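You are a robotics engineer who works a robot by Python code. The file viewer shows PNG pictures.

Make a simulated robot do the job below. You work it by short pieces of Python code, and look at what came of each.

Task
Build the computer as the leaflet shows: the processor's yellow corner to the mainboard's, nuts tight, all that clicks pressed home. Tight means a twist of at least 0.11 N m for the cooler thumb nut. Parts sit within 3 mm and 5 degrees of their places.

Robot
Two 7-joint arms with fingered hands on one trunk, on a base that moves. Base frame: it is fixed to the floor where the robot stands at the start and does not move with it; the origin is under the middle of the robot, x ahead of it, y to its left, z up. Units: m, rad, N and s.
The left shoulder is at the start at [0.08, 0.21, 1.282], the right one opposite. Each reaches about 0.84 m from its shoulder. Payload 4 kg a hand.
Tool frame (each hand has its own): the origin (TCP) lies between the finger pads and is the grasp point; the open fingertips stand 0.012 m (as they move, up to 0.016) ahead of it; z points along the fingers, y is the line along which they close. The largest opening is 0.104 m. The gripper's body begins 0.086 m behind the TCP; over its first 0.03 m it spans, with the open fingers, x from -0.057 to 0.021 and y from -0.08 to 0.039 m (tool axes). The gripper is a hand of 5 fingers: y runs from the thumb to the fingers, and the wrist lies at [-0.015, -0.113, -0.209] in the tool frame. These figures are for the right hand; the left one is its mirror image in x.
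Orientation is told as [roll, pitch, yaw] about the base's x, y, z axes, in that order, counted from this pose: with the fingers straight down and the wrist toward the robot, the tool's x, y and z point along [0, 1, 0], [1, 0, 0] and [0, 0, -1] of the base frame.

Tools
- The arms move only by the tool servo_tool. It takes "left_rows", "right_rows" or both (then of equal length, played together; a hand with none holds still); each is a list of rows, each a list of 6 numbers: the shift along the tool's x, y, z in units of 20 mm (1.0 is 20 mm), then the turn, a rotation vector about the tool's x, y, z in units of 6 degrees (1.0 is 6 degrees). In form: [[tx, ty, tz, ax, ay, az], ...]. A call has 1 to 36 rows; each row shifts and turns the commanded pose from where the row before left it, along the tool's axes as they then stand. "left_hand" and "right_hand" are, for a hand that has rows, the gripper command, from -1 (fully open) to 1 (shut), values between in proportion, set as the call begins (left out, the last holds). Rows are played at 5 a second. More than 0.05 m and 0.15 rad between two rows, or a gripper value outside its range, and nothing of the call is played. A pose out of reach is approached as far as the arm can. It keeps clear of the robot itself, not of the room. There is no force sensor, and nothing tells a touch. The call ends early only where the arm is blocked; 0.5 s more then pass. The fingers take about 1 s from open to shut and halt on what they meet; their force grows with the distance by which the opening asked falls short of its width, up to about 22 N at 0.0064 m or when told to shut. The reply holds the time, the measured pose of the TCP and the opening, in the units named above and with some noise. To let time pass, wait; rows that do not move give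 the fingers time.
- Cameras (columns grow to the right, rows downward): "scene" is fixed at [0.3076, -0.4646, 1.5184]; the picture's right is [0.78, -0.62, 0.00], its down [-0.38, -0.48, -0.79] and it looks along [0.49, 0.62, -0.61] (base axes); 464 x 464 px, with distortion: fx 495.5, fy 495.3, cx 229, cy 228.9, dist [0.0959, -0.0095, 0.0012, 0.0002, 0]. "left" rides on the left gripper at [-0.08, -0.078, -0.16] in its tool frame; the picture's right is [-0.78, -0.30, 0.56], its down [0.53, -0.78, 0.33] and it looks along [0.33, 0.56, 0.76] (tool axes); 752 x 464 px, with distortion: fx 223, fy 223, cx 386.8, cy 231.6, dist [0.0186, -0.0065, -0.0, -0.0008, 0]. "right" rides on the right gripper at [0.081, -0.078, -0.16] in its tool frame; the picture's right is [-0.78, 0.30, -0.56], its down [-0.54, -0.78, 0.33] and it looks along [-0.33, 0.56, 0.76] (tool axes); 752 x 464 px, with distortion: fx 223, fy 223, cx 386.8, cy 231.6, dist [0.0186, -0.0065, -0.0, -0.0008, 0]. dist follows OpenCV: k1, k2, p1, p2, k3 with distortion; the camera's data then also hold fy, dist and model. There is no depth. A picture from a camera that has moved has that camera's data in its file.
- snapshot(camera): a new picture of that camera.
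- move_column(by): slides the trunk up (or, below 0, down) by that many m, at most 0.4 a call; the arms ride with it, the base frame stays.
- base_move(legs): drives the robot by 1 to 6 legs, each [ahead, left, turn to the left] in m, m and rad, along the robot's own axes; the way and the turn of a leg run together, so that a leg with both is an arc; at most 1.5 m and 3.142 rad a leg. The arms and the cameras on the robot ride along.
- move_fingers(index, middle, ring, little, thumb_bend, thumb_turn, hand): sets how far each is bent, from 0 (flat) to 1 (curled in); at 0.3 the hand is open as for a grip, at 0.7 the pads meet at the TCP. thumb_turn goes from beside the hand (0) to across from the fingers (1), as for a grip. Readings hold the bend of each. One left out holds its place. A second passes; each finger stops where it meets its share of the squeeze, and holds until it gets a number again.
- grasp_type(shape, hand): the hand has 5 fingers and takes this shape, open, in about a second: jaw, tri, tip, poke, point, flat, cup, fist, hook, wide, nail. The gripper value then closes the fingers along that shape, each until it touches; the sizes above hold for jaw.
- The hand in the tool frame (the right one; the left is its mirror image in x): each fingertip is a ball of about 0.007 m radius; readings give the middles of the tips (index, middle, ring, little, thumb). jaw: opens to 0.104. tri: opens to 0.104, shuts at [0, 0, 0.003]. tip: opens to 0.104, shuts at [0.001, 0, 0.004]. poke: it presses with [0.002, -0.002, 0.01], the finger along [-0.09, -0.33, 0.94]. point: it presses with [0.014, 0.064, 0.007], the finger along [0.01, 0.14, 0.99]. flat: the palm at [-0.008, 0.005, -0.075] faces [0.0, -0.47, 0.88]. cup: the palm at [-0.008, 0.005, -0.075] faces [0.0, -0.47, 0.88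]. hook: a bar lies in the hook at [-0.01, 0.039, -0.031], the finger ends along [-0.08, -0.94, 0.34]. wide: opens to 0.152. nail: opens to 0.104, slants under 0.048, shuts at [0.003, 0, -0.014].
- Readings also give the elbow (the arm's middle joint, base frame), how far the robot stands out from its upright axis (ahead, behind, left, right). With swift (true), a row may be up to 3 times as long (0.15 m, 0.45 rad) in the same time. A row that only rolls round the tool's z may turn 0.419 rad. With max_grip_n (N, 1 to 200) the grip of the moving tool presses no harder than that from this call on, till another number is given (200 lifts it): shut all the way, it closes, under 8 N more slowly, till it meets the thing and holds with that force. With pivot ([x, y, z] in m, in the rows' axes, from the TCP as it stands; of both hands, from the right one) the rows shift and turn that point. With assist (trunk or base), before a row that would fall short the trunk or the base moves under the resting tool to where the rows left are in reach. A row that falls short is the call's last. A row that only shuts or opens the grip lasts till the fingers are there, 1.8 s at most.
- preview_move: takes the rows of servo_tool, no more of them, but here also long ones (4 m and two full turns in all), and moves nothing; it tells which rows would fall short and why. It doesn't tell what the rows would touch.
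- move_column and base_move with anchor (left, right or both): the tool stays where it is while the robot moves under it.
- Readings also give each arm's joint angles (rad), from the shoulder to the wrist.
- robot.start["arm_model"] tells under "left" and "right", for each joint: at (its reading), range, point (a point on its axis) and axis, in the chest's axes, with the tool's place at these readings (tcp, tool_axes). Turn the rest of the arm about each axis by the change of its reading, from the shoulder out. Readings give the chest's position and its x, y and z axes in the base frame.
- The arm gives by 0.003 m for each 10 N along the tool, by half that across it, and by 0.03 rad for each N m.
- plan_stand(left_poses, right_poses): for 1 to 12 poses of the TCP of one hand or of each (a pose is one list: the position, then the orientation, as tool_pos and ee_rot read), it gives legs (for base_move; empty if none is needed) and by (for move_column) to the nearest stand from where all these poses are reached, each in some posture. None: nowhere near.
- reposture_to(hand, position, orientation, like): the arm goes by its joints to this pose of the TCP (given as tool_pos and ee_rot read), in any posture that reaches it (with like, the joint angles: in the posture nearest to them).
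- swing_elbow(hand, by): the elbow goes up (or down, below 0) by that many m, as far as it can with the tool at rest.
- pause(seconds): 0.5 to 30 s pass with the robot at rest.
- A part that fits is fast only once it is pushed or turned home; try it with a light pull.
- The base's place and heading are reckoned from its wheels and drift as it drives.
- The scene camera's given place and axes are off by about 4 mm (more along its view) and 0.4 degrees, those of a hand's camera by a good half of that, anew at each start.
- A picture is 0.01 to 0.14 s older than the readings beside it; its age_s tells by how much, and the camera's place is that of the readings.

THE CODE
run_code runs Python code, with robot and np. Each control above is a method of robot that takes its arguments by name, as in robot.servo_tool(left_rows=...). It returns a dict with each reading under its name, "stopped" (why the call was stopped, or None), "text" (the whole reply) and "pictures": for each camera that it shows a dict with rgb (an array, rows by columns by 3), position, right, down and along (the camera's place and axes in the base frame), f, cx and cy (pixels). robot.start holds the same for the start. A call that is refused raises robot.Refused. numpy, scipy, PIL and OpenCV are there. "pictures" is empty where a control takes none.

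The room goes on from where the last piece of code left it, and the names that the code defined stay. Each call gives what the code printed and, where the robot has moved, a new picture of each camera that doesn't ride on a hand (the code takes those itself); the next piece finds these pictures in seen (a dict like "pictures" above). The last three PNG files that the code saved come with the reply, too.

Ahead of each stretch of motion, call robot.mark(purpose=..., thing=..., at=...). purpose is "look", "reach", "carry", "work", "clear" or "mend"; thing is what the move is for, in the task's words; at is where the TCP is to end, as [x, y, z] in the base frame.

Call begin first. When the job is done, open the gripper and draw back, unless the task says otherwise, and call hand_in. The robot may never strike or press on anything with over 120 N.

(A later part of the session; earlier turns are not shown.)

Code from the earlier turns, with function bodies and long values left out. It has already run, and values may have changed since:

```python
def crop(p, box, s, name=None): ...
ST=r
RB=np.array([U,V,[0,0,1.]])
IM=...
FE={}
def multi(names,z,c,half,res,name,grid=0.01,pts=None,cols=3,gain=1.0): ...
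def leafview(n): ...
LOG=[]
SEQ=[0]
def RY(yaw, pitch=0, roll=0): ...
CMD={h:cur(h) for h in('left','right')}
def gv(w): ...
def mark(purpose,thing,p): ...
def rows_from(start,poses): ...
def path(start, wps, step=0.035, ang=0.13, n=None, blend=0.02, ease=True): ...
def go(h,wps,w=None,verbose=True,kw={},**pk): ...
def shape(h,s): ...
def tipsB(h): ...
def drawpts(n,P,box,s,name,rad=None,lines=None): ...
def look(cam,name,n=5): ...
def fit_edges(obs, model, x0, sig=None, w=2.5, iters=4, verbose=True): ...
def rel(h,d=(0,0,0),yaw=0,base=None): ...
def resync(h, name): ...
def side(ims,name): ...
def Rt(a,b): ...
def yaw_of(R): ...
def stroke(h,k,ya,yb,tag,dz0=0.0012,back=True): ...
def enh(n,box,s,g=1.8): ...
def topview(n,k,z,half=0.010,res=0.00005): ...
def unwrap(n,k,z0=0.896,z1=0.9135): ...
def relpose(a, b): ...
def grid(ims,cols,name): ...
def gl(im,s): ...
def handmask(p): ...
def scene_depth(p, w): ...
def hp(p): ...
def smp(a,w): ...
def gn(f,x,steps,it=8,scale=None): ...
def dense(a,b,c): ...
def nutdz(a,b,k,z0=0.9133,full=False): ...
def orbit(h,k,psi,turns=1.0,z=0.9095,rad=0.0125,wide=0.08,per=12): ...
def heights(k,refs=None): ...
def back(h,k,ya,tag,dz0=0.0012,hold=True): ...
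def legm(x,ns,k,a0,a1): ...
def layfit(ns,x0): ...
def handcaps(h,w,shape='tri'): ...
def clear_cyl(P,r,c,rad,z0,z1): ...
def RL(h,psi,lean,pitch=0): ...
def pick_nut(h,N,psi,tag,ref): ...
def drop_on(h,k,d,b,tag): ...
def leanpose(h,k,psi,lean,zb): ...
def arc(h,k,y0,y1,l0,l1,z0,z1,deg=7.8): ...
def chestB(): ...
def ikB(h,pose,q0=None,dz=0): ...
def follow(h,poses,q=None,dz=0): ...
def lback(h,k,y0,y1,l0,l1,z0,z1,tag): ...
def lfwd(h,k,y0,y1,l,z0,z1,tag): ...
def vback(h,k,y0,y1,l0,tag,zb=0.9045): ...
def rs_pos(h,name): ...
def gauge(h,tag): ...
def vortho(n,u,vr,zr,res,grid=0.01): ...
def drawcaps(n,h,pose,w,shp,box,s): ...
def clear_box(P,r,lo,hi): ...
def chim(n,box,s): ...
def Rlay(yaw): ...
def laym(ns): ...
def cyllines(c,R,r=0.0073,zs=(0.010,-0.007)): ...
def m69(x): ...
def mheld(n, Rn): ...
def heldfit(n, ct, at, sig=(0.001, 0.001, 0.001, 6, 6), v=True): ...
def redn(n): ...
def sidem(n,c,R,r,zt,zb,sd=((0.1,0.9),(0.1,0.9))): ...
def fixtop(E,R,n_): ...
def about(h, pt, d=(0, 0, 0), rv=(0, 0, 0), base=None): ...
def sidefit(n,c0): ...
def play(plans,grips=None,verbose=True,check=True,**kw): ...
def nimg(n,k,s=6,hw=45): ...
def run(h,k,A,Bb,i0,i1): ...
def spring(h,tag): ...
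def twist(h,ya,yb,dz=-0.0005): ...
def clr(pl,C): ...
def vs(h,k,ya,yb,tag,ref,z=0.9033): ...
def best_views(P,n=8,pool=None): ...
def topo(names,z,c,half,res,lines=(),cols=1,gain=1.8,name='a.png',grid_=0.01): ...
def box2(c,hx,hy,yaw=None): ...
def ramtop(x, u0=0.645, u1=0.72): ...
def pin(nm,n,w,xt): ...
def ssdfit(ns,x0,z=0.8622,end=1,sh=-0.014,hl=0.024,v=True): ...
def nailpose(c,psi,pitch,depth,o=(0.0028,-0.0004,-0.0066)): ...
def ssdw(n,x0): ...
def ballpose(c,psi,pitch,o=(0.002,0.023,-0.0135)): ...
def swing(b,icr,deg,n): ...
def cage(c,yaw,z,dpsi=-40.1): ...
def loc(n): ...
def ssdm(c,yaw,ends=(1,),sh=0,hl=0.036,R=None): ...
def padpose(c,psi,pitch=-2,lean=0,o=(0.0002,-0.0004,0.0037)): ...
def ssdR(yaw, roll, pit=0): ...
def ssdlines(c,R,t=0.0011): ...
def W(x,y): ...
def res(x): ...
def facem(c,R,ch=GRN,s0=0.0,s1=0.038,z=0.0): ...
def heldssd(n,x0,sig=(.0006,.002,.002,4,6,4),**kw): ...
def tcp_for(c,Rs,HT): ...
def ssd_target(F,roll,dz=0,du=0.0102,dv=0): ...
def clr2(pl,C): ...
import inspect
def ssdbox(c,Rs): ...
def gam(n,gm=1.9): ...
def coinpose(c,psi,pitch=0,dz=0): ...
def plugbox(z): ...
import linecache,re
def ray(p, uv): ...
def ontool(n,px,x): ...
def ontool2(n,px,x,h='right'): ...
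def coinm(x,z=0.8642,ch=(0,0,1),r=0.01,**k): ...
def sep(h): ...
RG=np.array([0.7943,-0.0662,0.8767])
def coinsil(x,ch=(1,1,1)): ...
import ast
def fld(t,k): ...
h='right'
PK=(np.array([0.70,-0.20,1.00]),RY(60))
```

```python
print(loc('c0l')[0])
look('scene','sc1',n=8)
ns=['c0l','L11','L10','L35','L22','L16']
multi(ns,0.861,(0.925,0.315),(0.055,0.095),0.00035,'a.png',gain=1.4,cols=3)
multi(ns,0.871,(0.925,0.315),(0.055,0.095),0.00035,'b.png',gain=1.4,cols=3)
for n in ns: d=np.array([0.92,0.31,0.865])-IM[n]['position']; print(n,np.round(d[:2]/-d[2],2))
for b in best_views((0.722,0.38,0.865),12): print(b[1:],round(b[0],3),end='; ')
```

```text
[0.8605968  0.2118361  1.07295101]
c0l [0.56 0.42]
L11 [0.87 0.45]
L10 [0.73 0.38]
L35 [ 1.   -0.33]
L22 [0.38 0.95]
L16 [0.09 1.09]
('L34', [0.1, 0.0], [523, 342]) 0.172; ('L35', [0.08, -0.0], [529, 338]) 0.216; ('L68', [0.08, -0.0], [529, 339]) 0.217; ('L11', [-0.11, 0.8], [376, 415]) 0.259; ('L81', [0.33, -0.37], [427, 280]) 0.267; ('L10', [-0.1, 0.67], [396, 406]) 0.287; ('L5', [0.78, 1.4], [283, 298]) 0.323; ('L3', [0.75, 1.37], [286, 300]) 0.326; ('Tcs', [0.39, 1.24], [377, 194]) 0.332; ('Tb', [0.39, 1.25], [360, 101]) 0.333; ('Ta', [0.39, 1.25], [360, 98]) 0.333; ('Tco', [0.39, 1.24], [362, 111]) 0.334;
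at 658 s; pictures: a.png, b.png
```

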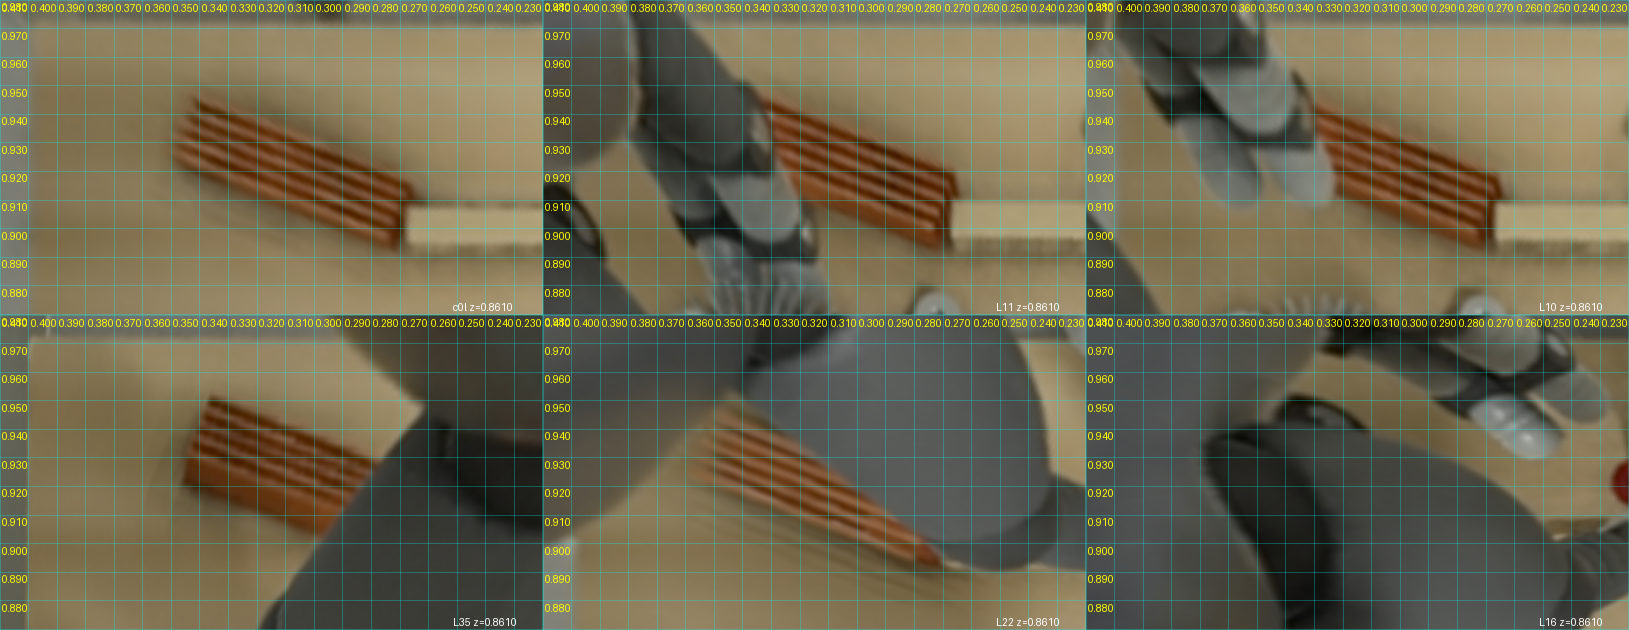

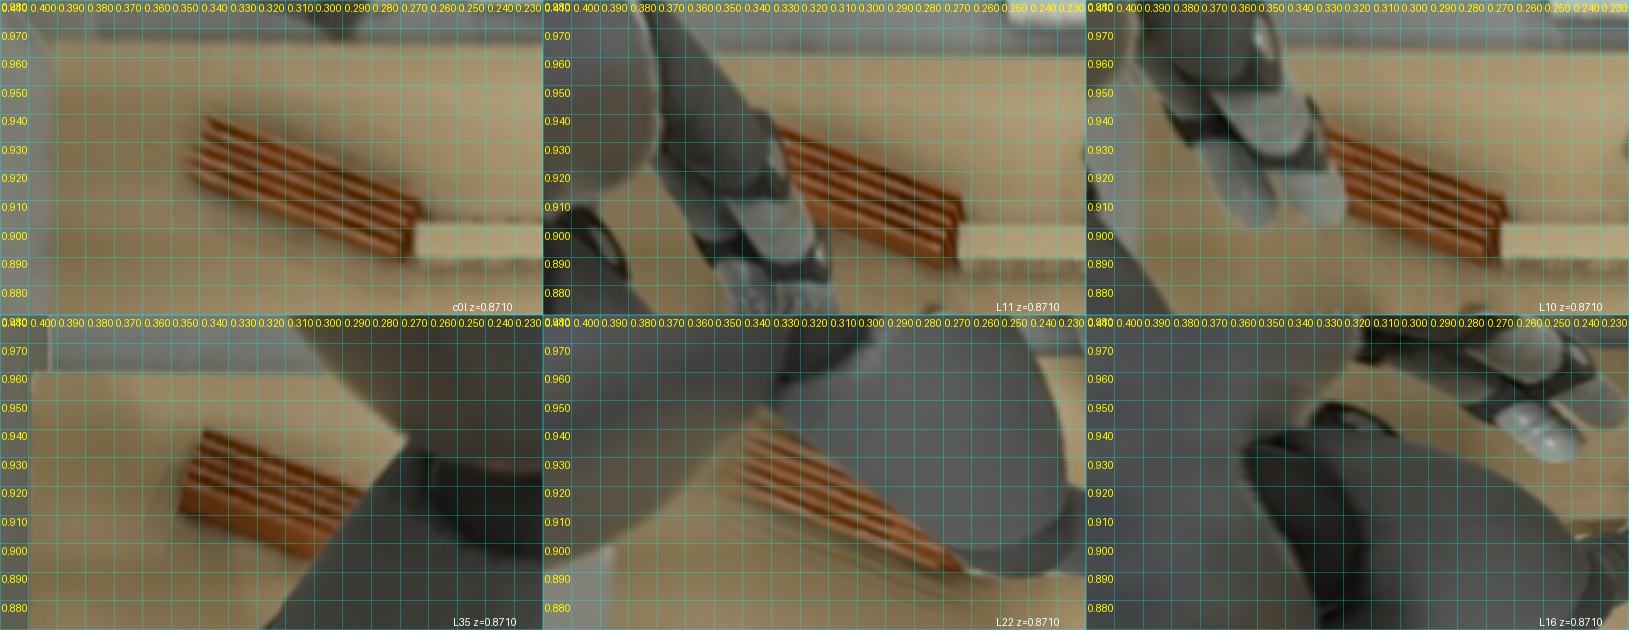

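```python
E=np.array([[0.971,0.399,0.861],[0.605,0.402,0.861]])
ims=[]
for n in ('L34','L35','c0l','L11'):
    gam(n,1.4); ims.append(drawpts('_g',None,(0,0,752,464),1,None,lines=[np.linspace(E[0],E[1],10)]))
grid(ims,2,'a.png')
gam('sc1',1.2); drawpts('_g',None,(0,60,260,300),4,'b.png',lines=[np.linspace(E[0],E[1],10)])
```

```text
at 658 s; pictures: a.png, b.png
```

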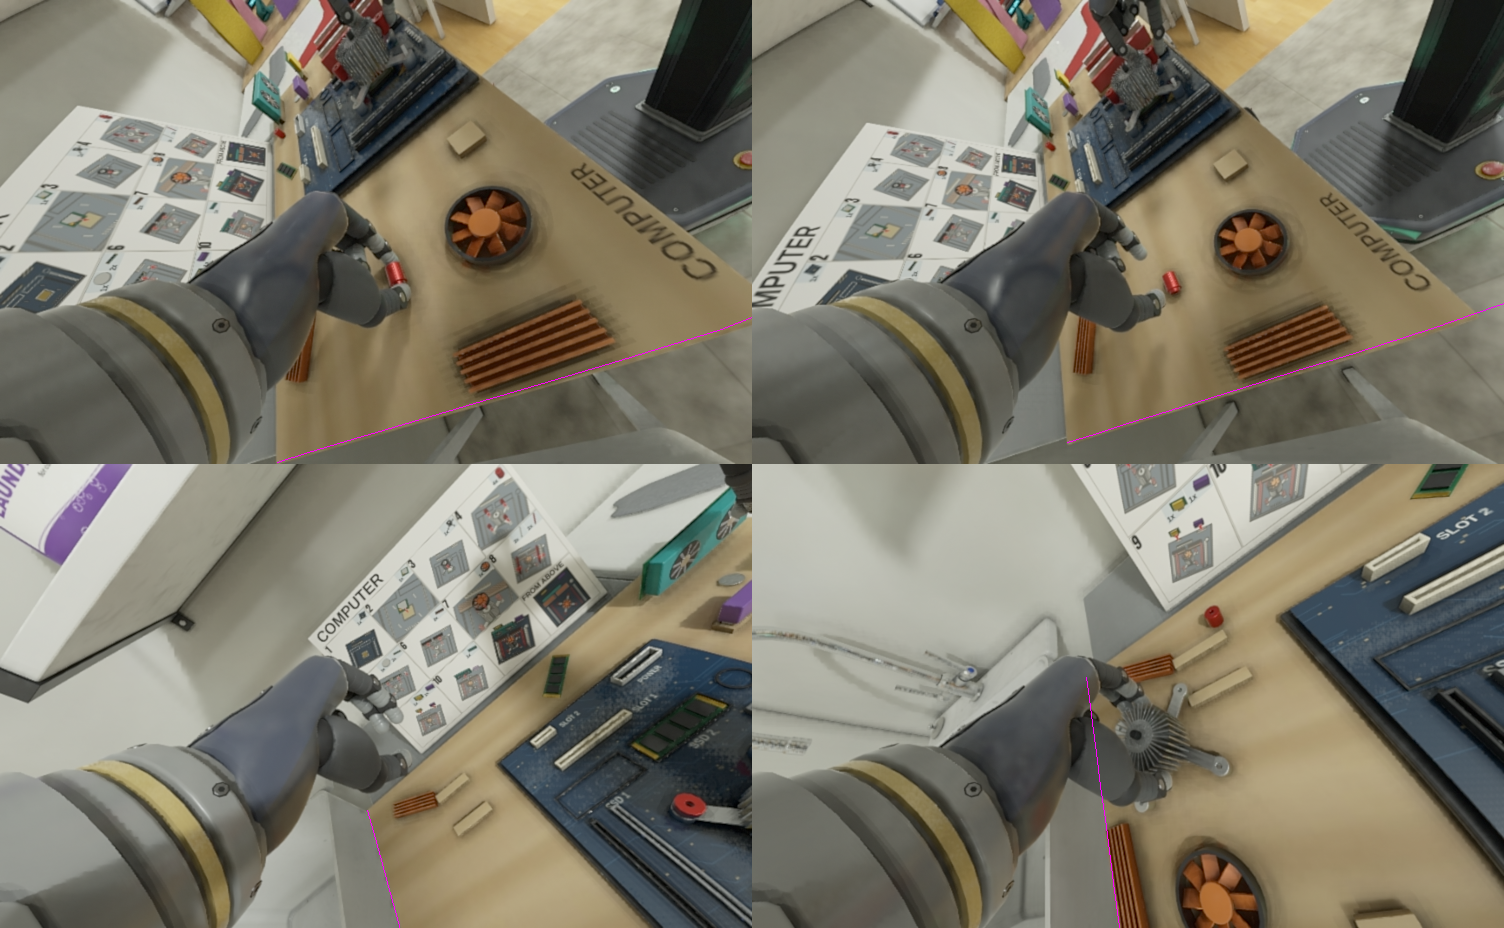

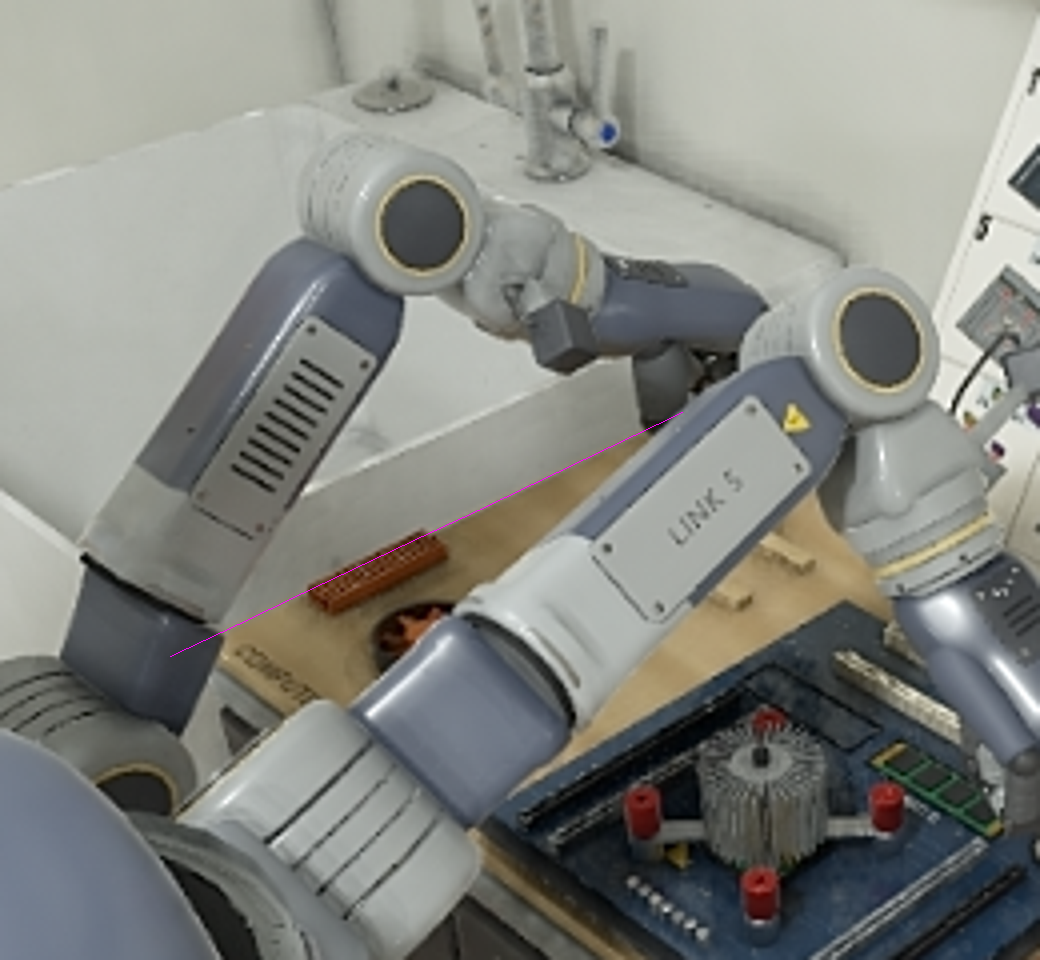

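```python
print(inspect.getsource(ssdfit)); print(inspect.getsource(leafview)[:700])
for k,F in FE.items():
    if F['X'][0]>0.97: print(k,np.round(F['X'],4),end='; ')
print()
xS=fit_edges(['c7','c12'],lambda x:ssdm((x[0],x[1],0.862),x[2],ends=(1,-1)),[0.93,-0.003,123],(.003,.003,3))
xS2=fit_edges(['c1l','s2a','s2d'],lambda x:ssdm((x[0],x[1],0.862),x[2],ends=(1,-1)),xS,(.003,.003,3))
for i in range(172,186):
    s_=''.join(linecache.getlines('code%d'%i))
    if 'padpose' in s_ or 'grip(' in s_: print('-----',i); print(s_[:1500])
```

```text
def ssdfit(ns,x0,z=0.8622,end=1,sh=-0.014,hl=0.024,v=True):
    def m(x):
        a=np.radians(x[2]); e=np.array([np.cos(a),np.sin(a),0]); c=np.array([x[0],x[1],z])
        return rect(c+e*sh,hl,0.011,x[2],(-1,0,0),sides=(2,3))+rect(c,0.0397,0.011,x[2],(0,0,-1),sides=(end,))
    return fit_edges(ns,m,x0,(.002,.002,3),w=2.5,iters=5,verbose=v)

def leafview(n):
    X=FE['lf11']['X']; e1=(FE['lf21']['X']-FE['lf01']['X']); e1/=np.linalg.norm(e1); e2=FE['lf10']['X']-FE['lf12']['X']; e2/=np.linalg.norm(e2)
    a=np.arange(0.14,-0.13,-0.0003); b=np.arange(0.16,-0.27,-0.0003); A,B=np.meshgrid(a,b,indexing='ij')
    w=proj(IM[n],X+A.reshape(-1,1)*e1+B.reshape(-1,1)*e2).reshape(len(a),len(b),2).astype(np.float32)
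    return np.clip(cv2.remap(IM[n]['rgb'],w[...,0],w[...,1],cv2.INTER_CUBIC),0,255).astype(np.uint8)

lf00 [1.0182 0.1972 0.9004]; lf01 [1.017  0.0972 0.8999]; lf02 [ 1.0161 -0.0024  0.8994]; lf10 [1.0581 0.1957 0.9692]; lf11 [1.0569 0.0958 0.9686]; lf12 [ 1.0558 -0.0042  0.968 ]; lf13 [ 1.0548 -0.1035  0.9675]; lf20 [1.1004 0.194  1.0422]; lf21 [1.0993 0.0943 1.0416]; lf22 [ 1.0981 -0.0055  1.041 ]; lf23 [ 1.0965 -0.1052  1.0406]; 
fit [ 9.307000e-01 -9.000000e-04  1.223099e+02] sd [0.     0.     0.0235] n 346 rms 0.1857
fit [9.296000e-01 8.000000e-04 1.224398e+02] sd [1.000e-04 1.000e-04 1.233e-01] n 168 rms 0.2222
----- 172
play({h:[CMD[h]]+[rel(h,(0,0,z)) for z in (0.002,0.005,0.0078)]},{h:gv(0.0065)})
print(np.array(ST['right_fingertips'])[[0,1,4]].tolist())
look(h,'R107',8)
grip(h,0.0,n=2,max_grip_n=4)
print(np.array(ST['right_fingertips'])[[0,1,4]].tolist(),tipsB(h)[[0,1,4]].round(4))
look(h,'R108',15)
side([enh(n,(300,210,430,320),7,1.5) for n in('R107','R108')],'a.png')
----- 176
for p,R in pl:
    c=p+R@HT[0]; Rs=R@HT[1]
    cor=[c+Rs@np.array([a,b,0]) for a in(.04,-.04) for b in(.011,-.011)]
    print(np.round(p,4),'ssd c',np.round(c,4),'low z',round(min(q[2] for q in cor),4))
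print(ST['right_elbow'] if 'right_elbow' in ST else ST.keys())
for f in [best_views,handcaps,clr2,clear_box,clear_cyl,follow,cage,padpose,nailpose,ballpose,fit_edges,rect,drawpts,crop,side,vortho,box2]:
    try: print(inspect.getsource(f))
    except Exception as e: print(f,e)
at 658 s; pictures: none, as the robot has not moved
```

```python
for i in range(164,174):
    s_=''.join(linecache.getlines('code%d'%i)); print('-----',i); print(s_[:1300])
for i in range(219,227):
    t=LOG[i]; T_=np.array(fld(t,'right_fingertips')); p=RB@np.array(fld(t,'right_tool_pos')); e=np.degrees(fld(t,'right_ee_rot'))
    print(i,fld(t,'t'),np.round(p,4),np.round(e,1),np.round(T_[[0,1,4]]*1e3,1).tolist())
```

```text
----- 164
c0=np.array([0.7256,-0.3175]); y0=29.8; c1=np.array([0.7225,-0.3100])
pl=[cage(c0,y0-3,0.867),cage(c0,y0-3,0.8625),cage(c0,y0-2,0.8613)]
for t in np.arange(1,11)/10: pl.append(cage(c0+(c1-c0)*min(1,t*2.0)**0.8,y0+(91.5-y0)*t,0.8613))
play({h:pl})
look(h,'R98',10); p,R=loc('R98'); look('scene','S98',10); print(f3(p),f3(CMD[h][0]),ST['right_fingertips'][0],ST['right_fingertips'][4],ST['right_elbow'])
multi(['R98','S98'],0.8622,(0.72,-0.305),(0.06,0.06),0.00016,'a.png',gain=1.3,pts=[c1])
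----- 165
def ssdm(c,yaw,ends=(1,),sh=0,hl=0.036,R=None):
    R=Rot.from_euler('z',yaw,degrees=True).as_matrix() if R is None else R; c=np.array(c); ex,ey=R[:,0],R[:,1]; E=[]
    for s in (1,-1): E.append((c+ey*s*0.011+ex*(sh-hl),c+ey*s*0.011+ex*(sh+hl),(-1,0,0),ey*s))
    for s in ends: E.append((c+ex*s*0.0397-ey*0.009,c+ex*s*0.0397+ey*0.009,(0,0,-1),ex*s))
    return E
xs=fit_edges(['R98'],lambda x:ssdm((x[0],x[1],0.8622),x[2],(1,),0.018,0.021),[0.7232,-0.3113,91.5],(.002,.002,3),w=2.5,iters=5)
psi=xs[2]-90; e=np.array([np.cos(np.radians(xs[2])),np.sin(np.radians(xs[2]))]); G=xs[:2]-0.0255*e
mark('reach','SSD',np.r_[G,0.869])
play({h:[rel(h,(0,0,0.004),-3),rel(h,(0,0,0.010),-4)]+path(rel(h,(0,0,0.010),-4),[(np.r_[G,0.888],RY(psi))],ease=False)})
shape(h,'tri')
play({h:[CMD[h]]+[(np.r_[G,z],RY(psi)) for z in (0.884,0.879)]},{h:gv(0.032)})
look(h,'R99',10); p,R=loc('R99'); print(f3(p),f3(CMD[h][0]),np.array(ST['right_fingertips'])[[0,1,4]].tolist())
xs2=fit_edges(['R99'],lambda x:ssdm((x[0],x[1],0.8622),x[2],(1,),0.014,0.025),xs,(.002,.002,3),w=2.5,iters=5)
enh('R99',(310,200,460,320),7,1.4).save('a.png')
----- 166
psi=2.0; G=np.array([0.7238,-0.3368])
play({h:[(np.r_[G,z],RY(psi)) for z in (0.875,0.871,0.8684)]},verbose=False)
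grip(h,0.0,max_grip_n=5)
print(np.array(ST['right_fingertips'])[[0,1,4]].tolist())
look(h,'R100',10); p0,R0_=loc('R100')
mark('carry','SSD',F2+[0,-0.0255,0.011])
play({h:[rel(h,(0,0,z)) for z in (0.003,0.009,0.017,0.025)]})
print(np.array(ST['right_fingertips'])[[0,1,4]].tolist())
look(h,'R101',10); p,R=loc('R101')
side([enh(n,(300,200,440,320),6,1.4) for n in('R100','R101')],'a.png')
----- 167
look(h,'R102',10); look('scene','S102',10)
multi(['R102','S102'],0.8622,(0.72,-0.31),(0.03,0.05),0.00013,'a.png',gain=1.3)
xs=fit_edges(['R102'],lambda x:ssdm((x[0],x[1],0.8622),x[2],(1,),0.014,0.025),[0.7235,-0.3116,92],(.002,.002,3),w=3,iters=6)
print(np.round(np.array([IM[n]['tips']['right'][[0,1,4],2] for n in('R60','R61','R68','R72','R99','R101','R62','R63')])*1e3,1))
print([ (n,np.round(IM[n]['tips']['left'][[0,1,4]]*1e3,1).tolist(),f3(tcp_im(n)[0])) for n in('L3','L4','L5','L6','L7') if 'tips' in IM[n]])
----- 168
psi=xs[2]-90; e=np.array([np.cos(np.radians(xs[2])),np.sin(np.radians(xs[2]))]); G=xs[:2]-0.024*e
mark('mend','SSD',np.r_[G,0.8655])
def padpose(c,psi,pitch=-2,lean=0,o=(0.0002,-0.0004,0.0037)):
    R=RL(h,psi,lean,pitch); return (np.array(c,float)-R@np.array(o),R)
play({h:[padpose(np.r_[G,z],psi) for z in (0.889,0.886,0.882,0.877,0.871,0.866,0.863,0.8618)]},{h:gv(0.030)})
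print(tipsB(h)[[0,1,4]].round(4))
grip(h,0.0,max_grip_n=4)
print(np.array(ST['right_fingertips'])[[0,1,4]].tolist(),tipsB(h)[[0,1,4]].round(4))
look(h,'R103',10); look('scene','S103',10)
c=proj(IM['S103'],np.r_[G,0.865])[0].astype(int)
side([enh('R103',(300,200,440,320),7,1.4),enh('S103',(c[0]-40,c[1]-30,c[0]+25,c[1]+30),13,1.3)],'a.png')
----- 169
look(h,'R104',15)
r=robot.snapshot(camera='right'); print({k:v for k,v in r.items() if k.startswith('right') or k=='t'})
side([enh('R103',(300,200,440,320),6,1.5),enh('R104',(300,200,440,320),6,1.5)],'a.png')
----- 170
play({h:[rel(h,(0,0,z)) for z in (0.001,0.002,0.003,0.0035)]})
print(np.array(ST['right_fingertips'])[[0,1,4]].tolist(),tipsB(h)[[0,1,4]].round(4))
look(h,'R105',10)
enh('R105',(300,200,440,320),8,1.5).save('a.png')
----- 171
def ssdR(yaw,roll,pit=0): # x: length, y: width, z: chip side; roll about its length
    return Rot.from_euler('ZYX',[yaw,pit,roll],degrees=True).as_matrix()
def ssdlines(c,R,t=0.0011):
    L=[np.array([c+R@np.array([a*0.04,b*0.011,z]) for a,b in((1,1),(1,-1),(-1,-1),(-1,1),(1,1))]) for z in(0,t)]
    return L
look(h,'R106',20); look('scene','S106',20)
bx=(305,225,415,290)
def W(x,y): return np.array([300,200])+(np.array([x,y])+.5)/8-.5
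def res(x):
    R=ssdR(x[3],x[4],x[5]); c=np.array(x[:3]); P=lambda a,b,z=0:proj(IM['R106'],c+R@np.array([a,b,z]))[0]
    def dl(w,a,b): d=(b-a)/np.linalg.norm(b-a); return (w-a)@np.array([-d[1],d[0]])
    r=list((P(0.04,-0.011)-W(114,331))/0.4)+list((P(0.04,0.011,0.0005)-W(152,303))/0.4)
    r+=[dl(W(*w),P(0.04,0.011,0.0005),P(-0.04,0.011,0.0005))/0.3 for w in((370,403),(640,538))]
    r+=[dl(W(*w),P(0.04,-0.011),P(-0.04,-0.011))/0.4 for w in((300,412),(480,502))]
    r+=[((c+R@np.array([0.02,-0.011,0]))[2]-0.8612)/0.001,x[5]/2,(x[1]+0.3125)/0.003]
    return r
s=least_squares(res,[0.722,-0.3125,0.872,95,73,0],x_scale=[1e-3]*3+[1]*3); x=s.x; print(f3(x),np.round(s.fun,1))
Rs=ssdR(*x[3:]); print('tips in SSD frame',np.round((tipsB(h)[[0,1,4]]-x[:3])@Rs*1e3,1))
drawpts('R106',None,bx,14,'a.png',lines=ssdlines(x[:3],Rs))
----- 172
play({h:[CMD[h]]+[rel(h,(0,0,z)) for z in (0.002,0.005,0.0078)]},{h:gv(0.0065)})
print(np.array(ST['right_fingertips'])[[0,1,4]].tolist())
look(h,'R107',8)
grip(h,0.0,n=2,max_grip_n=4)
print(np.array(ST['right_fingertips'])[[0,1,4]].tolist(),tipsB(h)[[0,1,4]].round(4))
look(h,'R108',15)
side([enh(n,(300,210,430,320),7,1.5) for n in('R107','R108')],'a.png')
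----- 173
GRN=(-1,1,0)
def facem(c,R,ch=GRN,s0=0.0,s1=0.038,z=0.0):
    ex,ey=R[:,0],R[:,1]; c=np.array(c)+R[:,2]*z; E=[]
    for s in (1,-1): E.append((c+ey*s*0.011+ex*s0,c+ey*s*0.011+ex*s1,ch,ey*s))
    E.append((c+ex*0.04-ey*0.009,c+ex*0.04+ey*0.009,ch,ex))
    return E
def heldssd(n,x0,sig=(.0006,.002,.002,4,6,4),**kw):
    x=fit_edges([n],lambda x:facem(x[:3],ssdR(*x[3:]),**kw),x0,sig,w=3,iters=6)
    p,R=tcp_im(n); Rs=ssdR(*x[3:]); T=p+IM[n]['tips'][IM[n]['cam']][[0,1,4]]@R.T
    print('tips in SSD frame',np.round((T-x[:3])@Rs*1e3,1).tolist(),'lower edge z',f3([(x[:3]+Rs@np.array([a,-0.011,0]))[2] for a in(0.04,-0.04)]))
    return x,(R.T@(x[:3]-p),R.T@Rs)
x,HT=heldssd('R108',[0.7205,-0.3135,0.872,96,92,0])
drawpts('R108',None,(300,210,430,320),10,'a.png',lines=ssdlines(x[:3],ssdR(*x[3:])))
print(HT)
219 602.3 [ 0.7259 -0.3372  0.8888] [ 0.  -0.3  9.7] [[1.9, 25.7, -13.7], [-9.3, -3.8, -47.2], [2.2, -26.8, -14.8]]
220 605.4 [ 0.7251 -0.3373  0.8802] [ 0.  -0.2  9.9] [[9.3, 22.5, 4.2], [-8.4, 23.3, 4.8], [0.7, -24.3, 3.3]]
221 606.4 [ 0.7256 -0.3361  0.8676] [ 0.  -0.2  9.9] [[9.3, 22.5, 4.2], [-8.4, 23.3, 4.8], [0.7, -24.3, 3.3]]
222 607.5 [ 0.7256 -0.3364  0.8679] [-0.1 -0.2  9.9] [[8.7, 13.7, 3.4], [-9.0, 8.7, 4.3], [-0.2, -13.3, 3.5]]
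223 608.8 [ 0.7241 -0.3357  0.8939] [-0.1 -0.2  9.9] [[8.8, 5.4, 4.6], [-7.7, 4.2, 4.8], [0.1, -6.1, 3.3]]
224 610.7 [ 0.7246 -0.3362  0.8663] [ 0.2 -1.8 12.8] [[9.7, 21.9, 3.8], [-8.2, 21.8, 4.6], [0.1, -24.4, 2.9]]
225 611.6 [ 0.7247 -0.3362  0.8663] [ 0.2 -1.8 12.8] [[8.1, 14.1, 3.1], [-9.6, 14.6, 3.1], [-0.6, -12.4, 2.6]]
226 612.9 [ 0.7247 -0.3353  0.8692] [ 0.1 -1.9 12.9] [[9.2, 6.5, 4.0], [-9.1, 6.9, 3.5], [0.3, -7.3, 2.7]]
at 658 s; pictures: none, as the robot has not moved
```

```python
ZG=0.861+0.0129
SC=np.array([0.9305,-0.0005])
def tippose(c,psi,z,pitch=0,lean=0,o=(-0.001,-0.0003,0.0129)):
    R=RL('left',psi,lean,pitch); return (np.r_[c[0],c[1],z]-R@np.array(o),R)
pp=path(CMD['left'],[tippose(SC,10,0.89),tippose(SC,10,0.86)]); print('down',follow('left',pp))
q=None
for nm,P in (('cage0',tippose(SC,10,0.86)),('cage1',tippose(SC,-42,0.86)),('cage2',tippose(SC,-50,0.86)),('rear',tippose((0.926,-0.052),-5,0.86)),('mid',tippose((0.945,0.15),-5,0.86)),('end',tippose((0.9585,0.345),0,0.86)),('pinch',(np.array([0.9585,0.416,0.8655]),RY(0,-4)))):
    pp=path(CMD['left'],[P]); print(nm,follow('left',pp), 'dz-0.05',follow('left',pp,dz=-0.05)[1][3])
PK=(np.array([0.70,-0.30,0.965]),RY(10,-15))
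pr=path(CMD['right'],[rel('right',(0,-0.01,0.05)),(np.array([0.76,-0.17,0.97]),RY(-45,-5)),PK]); print(len(pr),follow('right',pr))
print(robot.preview_move(right_rows=rows_from(CMD['right'],pr))['text'][:400])
```

```text
down ('..........', array([-0.38,  1.17, -0.25,  0.53, -0.19, -1.19,  0.74]), array([0.5607, 0.1449, 1.0278]))
cage0 ('.........', array([-0.39,  1.17, -0.24,  0.53, -0.2 , -1.19,  0.74]), array([0.5605, 0.1443, 1.0279])) dz-0.05 0.58
cage1 ('.........', array([-0.22,  1.2 , -0.25,  0.47,  0.5 , -1.07, -0.46]), array([0.5773, 0.1874, 1.0362])) dz-0.05 0.52
cage2 ('.........', array([-0.21,  1.26, -0.24,  0.35,  0.61, -1.07, -0.67]), array([0.5847, 0.1871, 1.0532])) dz-0.05 0.41
rear ('...........', array([-0.43,  1.22, -0.27,  0.44, -0.05, -1.07,  0.52]), array([0.5622, 0.132 , 1.041 ])) dz-0.05 0.49
mid ('......', array([-0.05,  1.01, -0.19,  0.82,  0.1 , -1.18,  0.11]), array([0.5541, 0.2336, 0.9875])) dz-0.05 0.86
end ('........', array([ 0.25,  1.1 , -0.1 ,  0.66,  0.22, -1.12, -0.21]), array([0.5589, 0.3076, 1.0076])) dz-0.05 0.71
pinch ('.........', array([ 0.37,  1.1 , -0.05,  0.59,  0.3 , -1.02, -0.39]), array([0.5514, 0.3349, 1.0098])) dz-0.05 0.65
17 ('.................', array([-0.28,  0.86,  1.16,  2.02,  0.01, -1.93, -1.09]), array([ 0.5186, -0.1003,  0.9619]))
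every row is in reach
right fingertips at the last pose, as now bent (base frame): [[0.749, -0.193, 0.983], [0.721, -0.214, 1.009], [0.721, -0.23, 1.015], [0.722, -0.242, 1.021], [0.711, -0.205, 0.973]]
at 658 s; pictures: scene
```

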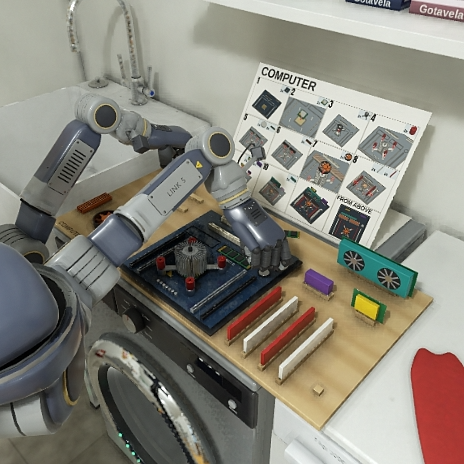

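```python
h='left'
FE['ring']['gone']=SEQ[0]
P0=tippose(SC,8,0.861+0.014)
mark('reach','SSD',P0[0]-[0,0,0.014])
shape('left','tip')
pr=path(CMD['right'],[rel('right',(0,-0.01,0.05)),(np.array([0.76,-0.17,0.97]),RY(-45,-5)),PK])
plf=[CMD['left']]*6+path(CMD['left'],[(P0[0]+[-0.004,0.01,0.035],RY(6,-2)),P0],n=len(pr)-6)
play({'right':pr,'left':plf},{'left':gv(0.024)})
look('left','f0'); print(loc('f0')); print(ST['left_fingertips'],sep('left'),RB@np.array(ST['right_elbow']),RB@np.array(ST['left_elbow']))
look('right','f0r'); look('scene','f0s')
xS=fit_edges(['f0'],lambda x:ssdm((x[0],x[1],0.862),x[2],ends=(-1,),sh=-0.012,hl=0.026),[0.9305,-0.0005,122.3],(.003,.003,3))
g=gam('f0',1.4); box=(310,200,490,340)
side([drawpts('_g',tipsB(h)[[0,4]],box,6,None,rad=0.0073,lines=[ssdbox(np.r_[xS[:2],0.862],ssdR(xS[2],0))]),crop(gam('f0r',1.2),(100,60,400,340),3)],'a.png')
```

```text
left tip [0.31, 0.91, 0.95, 0.96, 0.33, 0.98] [[-0.0008, 0.0583, 0.0017], [0.0087, -0.0057, -0.0425], [0.0253, -0.0067, -0.0558], [0.0356, -0.0077, -0.062], [0.0001, -0.0586, 0.0019]] 0.0994
right pos [ 0.6977 -0.301   0.9632] rpy [  0.15 -15.22  10.11] w 0.0254 cmd-meas [2.3 1.  1.8] [-0.18  0.19 -0.15] t 663.0
left pos [0.9316 0.0011 0.8862] rpy [-0.47  0.14  7.73] w 0.0235 cmd-meas [-1.  -0.6  1.7] [ 0.49 -0.07  0.27] t 663.0
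(array([0.93142144, 0.00149984, 0.88682841]), array([[-1.33948651e-01,  9.90988051e-01, -6.64434532e-04],
       [ 9.90958978e-01,  1.33939505e-01, -7.77898658e-03],
       [-7.61988872e-03, -1.70041212e-03, -9.99969522e-01]]))
[[-0.0002, 0.0177, 0.0043], [0.0097, -0.0039, -0.0469], [0.0248, -0.0069, -0.0541], [0.0366, -0.008, -0.062], [0.0, -0.0209, 0.003]] 38.6 [ 0.52061282 -0.104573    0.9606    ] [0.56082581 0.14778638 1.0274    ]
fit [ 9.306000e-01 -8.000000e-04  1.222627e+02] sd [1.000e-04 1.000e-04 1.918e-01] n 59 rms 0.1026
at 663 s; pictures: scene, a.png
```

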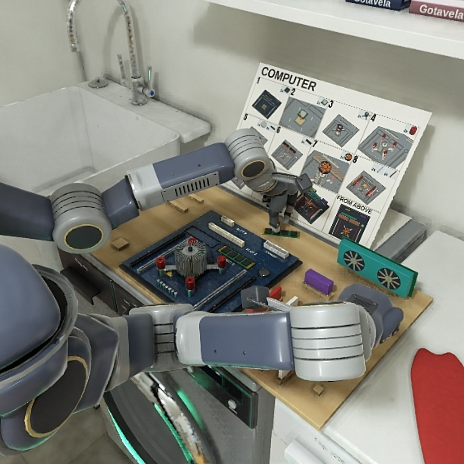

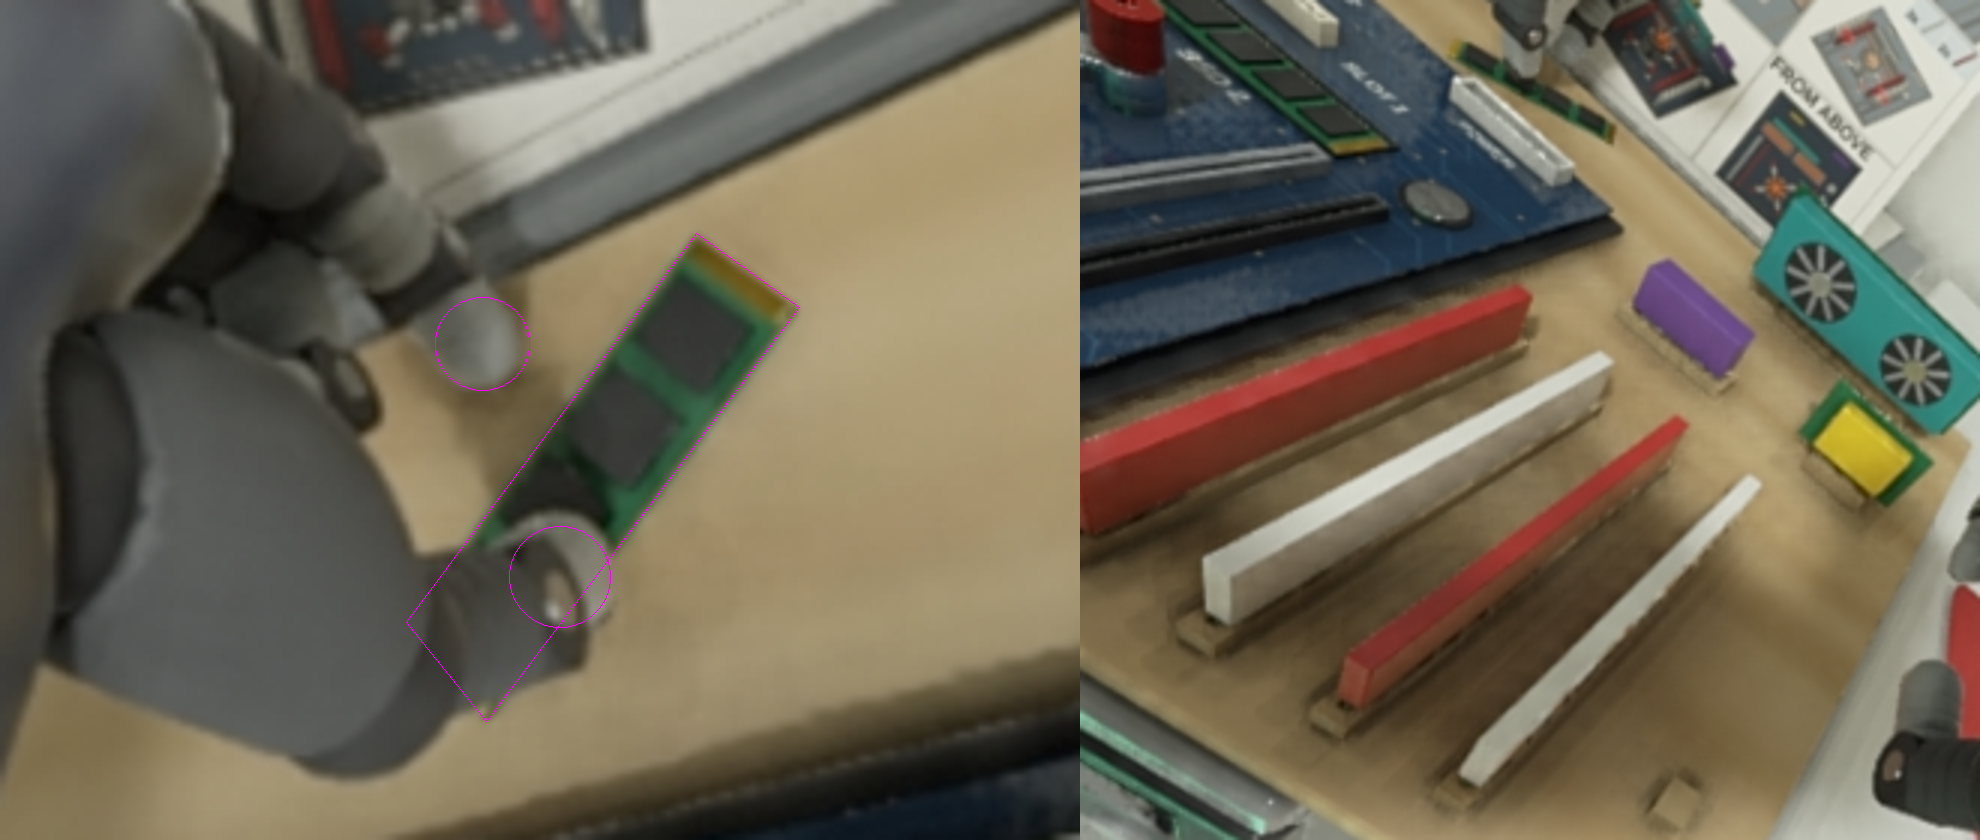

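```python
h='left'
for k in('ssdFa','ssdFb'): FE[k]['gone']=SEQ[0]
resync(h,'f0')
SC=xS[:2].copy(); O=(0.0,-0.0016,0.0129)
mark('work','SSD',np.r_[SC,0.8733])
pp=[tippose(SC,8,z,o=O) for z in (0.868,0.863,0.8604)]+[tippose(SC,psi,0.8603,o=O) for psi in (3,-4,-11,-18,-25,-32,-38,-42)]
play({h:pp})
look('left','f1'); print(loc('f1')); print(np.array(ST['left_fingertips'])[[0,4]].tolist(),np.round(tipsB(h)[[0,4]],4))
look('scene','f1s')
multi(['f1','f1s'],0.862,(0.93,-0.003),(0.04,0.055),0.00014,'a.png',gain=1.3,pts=[t[:2] for t in tipsB(h)[[0,4]]])
```

```text
resync [ 0.8  1.  -1.1] [-0.45  0.04 -0.3 ]
left pos [ 0.9331 -0.0023  0.8748] rpy [  0.16  -0.26 -41.94] w 0.0238 cmd-meas [-1.3  0.4 -1.6] [ 0.05  0.3  -0.06] t 665.7
(array([ 0.93269652, -0.00169159,  0.87409039]), array([[ 6.67582794e-01,  7.44508777e-01,  6.31614154e-03],
       [ 7.44522738e-01, -6.67597071e-01,  2.07176615e-04],
       [ 4.37088240e-03,  4.56420345e-03, -9.99980032e-01]]))
[[-0.0002, 0.0177, 0.0043], [0.0, -0.0209, 0.003]] [[ 0.9461 -0.0143  0.8706]
 [ 0.9176  0.0117  0.8717]]
at 666 s; pictures: scene, a.png
```

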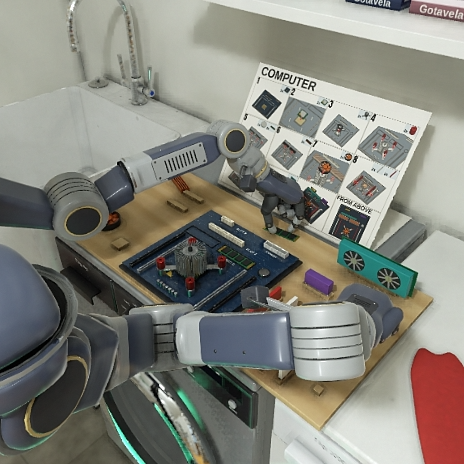

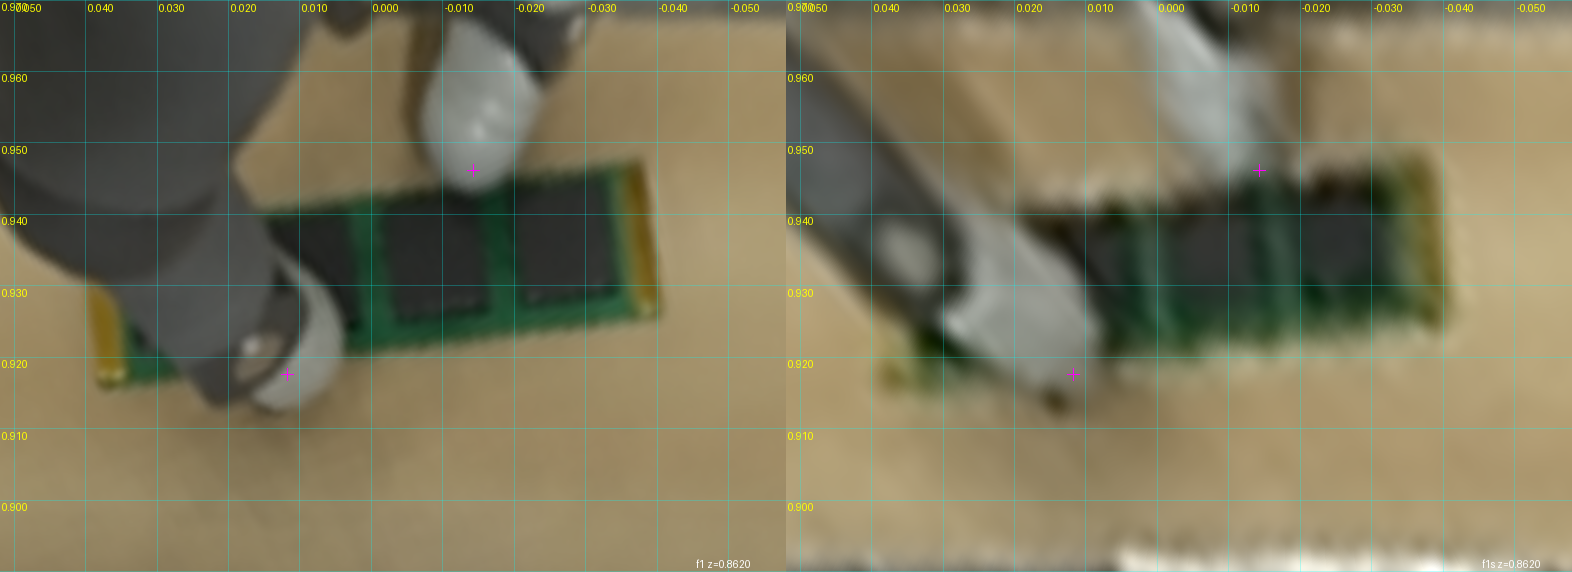

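```python
h='left'
play({h:[tippose(SC,psi,0.8603,o=O) for psi in (-43,-45.5,-48)]},{h:gv(0.0205)})
look('left','f2'); print(loc('f2')); print(np.array(ST['left_fingertips'])[[0,4]].tolist(),np.round(tipsB(h)[[0,4]],4))
xS=fit_edges(['f2'],lambda x:ssdm((x[0],x[1],0.862),x[2],ends=(-1,),sh=-0.016,hl=0.022),[0.931,-0.0005,88],(.003,.003,5),w=4,iters=7)
topo(['f2'],0.862,(0.93,-0.003),(0.035,0.055),0.00012,lines=[ssdbox(np.r_[xS[:2],0.862],ssdR(xS[2],0))],gain=1.3)
```

```text
left pos [ 0.9318 -0.0024  0.8739] rpy [  0.16   0.11 -47.69] w 0.0194 cmd-meas [-0.2  0.4 -0.7] [-0.19  0.05 -0.31] t 666.8
(array([ 0.93222328, -0.00189124,  0.87377339]), array([[ 7.39849836e-01,  6.72767828e-01,  2.38113743e-03],
       [ 6.72759722e-01, -7.39853072e-01,  3.43338800e-03],
       [ 4.07156483e-03, -9.38258194e-04, -9.99991271e-01]]))
[[-0.0008, 0.0135, 0.0024], [-0.0004, -0.0131, 0.0023]] [[ 0.9403 -0.0129  0.8715]
 [ 0.9227  0.0071  0.8716]]
fit [ 9.28600e-01 -7.00000e-04  9.43307e+01] sd [3.000e-04 3.000e-03 8.919e-01] n 10 rms 0.3258
at 667 s; pictures: scene, a.png
```

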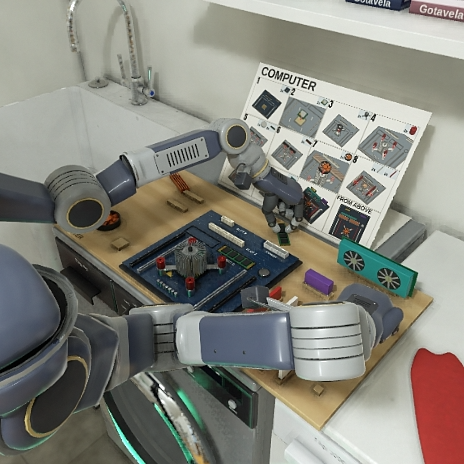

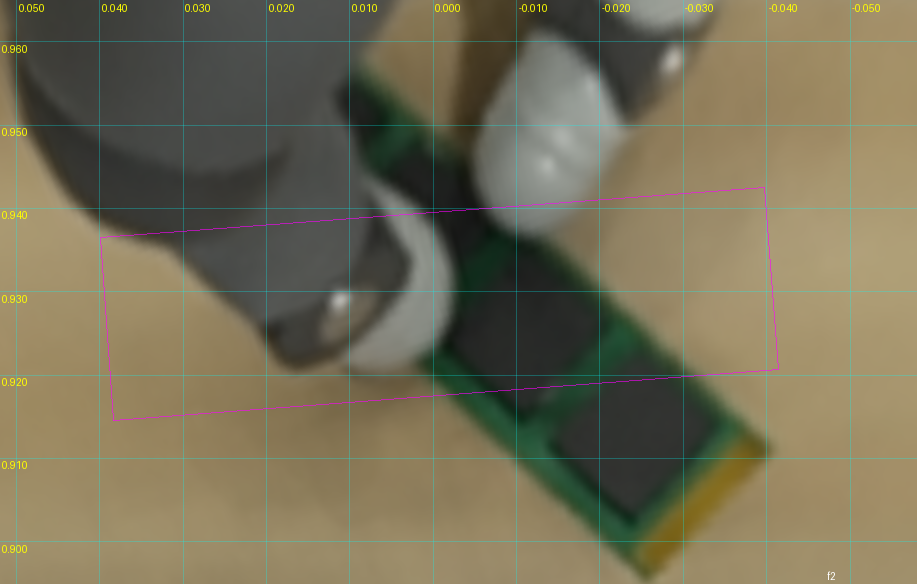

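```python
h='left'
xS=fit_edges(['f2'],lambda x:ssdm((x[0],x[1],0.862),x[2],ends=(-1,),sh=-0.025,hl=0.013),[0.931,-0.003,48],(.003,.003,5),w=4,iters=7)
print([l for l in LOG[-1].split('\n') if l.startswith('left')])
print('tips in SSD frame',np.round((tipsB(h)[[0,4]]-np.r_[xS[:2],0.861])@ssdR(xS[2],0)*1e3,1))
g=gam('f2',1.5); box=(330,220,450,340)
side([crop(g,box,7),drawpts('_g',tipsB(h)[[0,4]],box,7,None,rad=0.0073,lines=[ssdbox(np.r_[xS[:2],0.862],ssdR(xS[2],0))])],'a.png')
look('right','f2r'); look('scene','f2s')
side([crop(gam('f2r',1.4),(205,55,285,115),11),crop(gam('f2s',1.4),(255,200,315,255),12)],'b.png')
```

```text
fit [ 9.30000e-01 -4.30000e-03  4.70416e+01] sd [1.000e-04 1.000e-04 4.031e-01] n 38 rms 0.1176
['left_tool_pos: [0.9221, 0.1275, 0.8738]', 'left_ee_rot: [0.003, 0.002, -0.693]', 'left_gripper_width: 0.0194', 'left_shape: tip', 'left_bend: [0.66, 0.97, 0.99, 1.0, 0.64, 1.0]', 'left_fingertips: [[-0.0008, 0.0135, 0.0024], [0.009, -0.0042, -0.0532], [0.0255, -0.0074, -0.0604], [0.0361, -0.0077, -0.067], [-0.0004, -0.0131, 0.0023]]', 'left_joint angles: [-0.239, 1.227, -0.103, 0.424, 0.452, -1.101, -0.623]', 'left_elbow: [0.548, 0.2573, 1.0403]', "left joints allow a turn about the tool's z of: [0.175, -1.396]"]
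tips in SSD frame [[  0.7 -13.4  10.5]
 [  3.3  13.1  10.6]]
at 667 s; pictures: a.png, b.png
```

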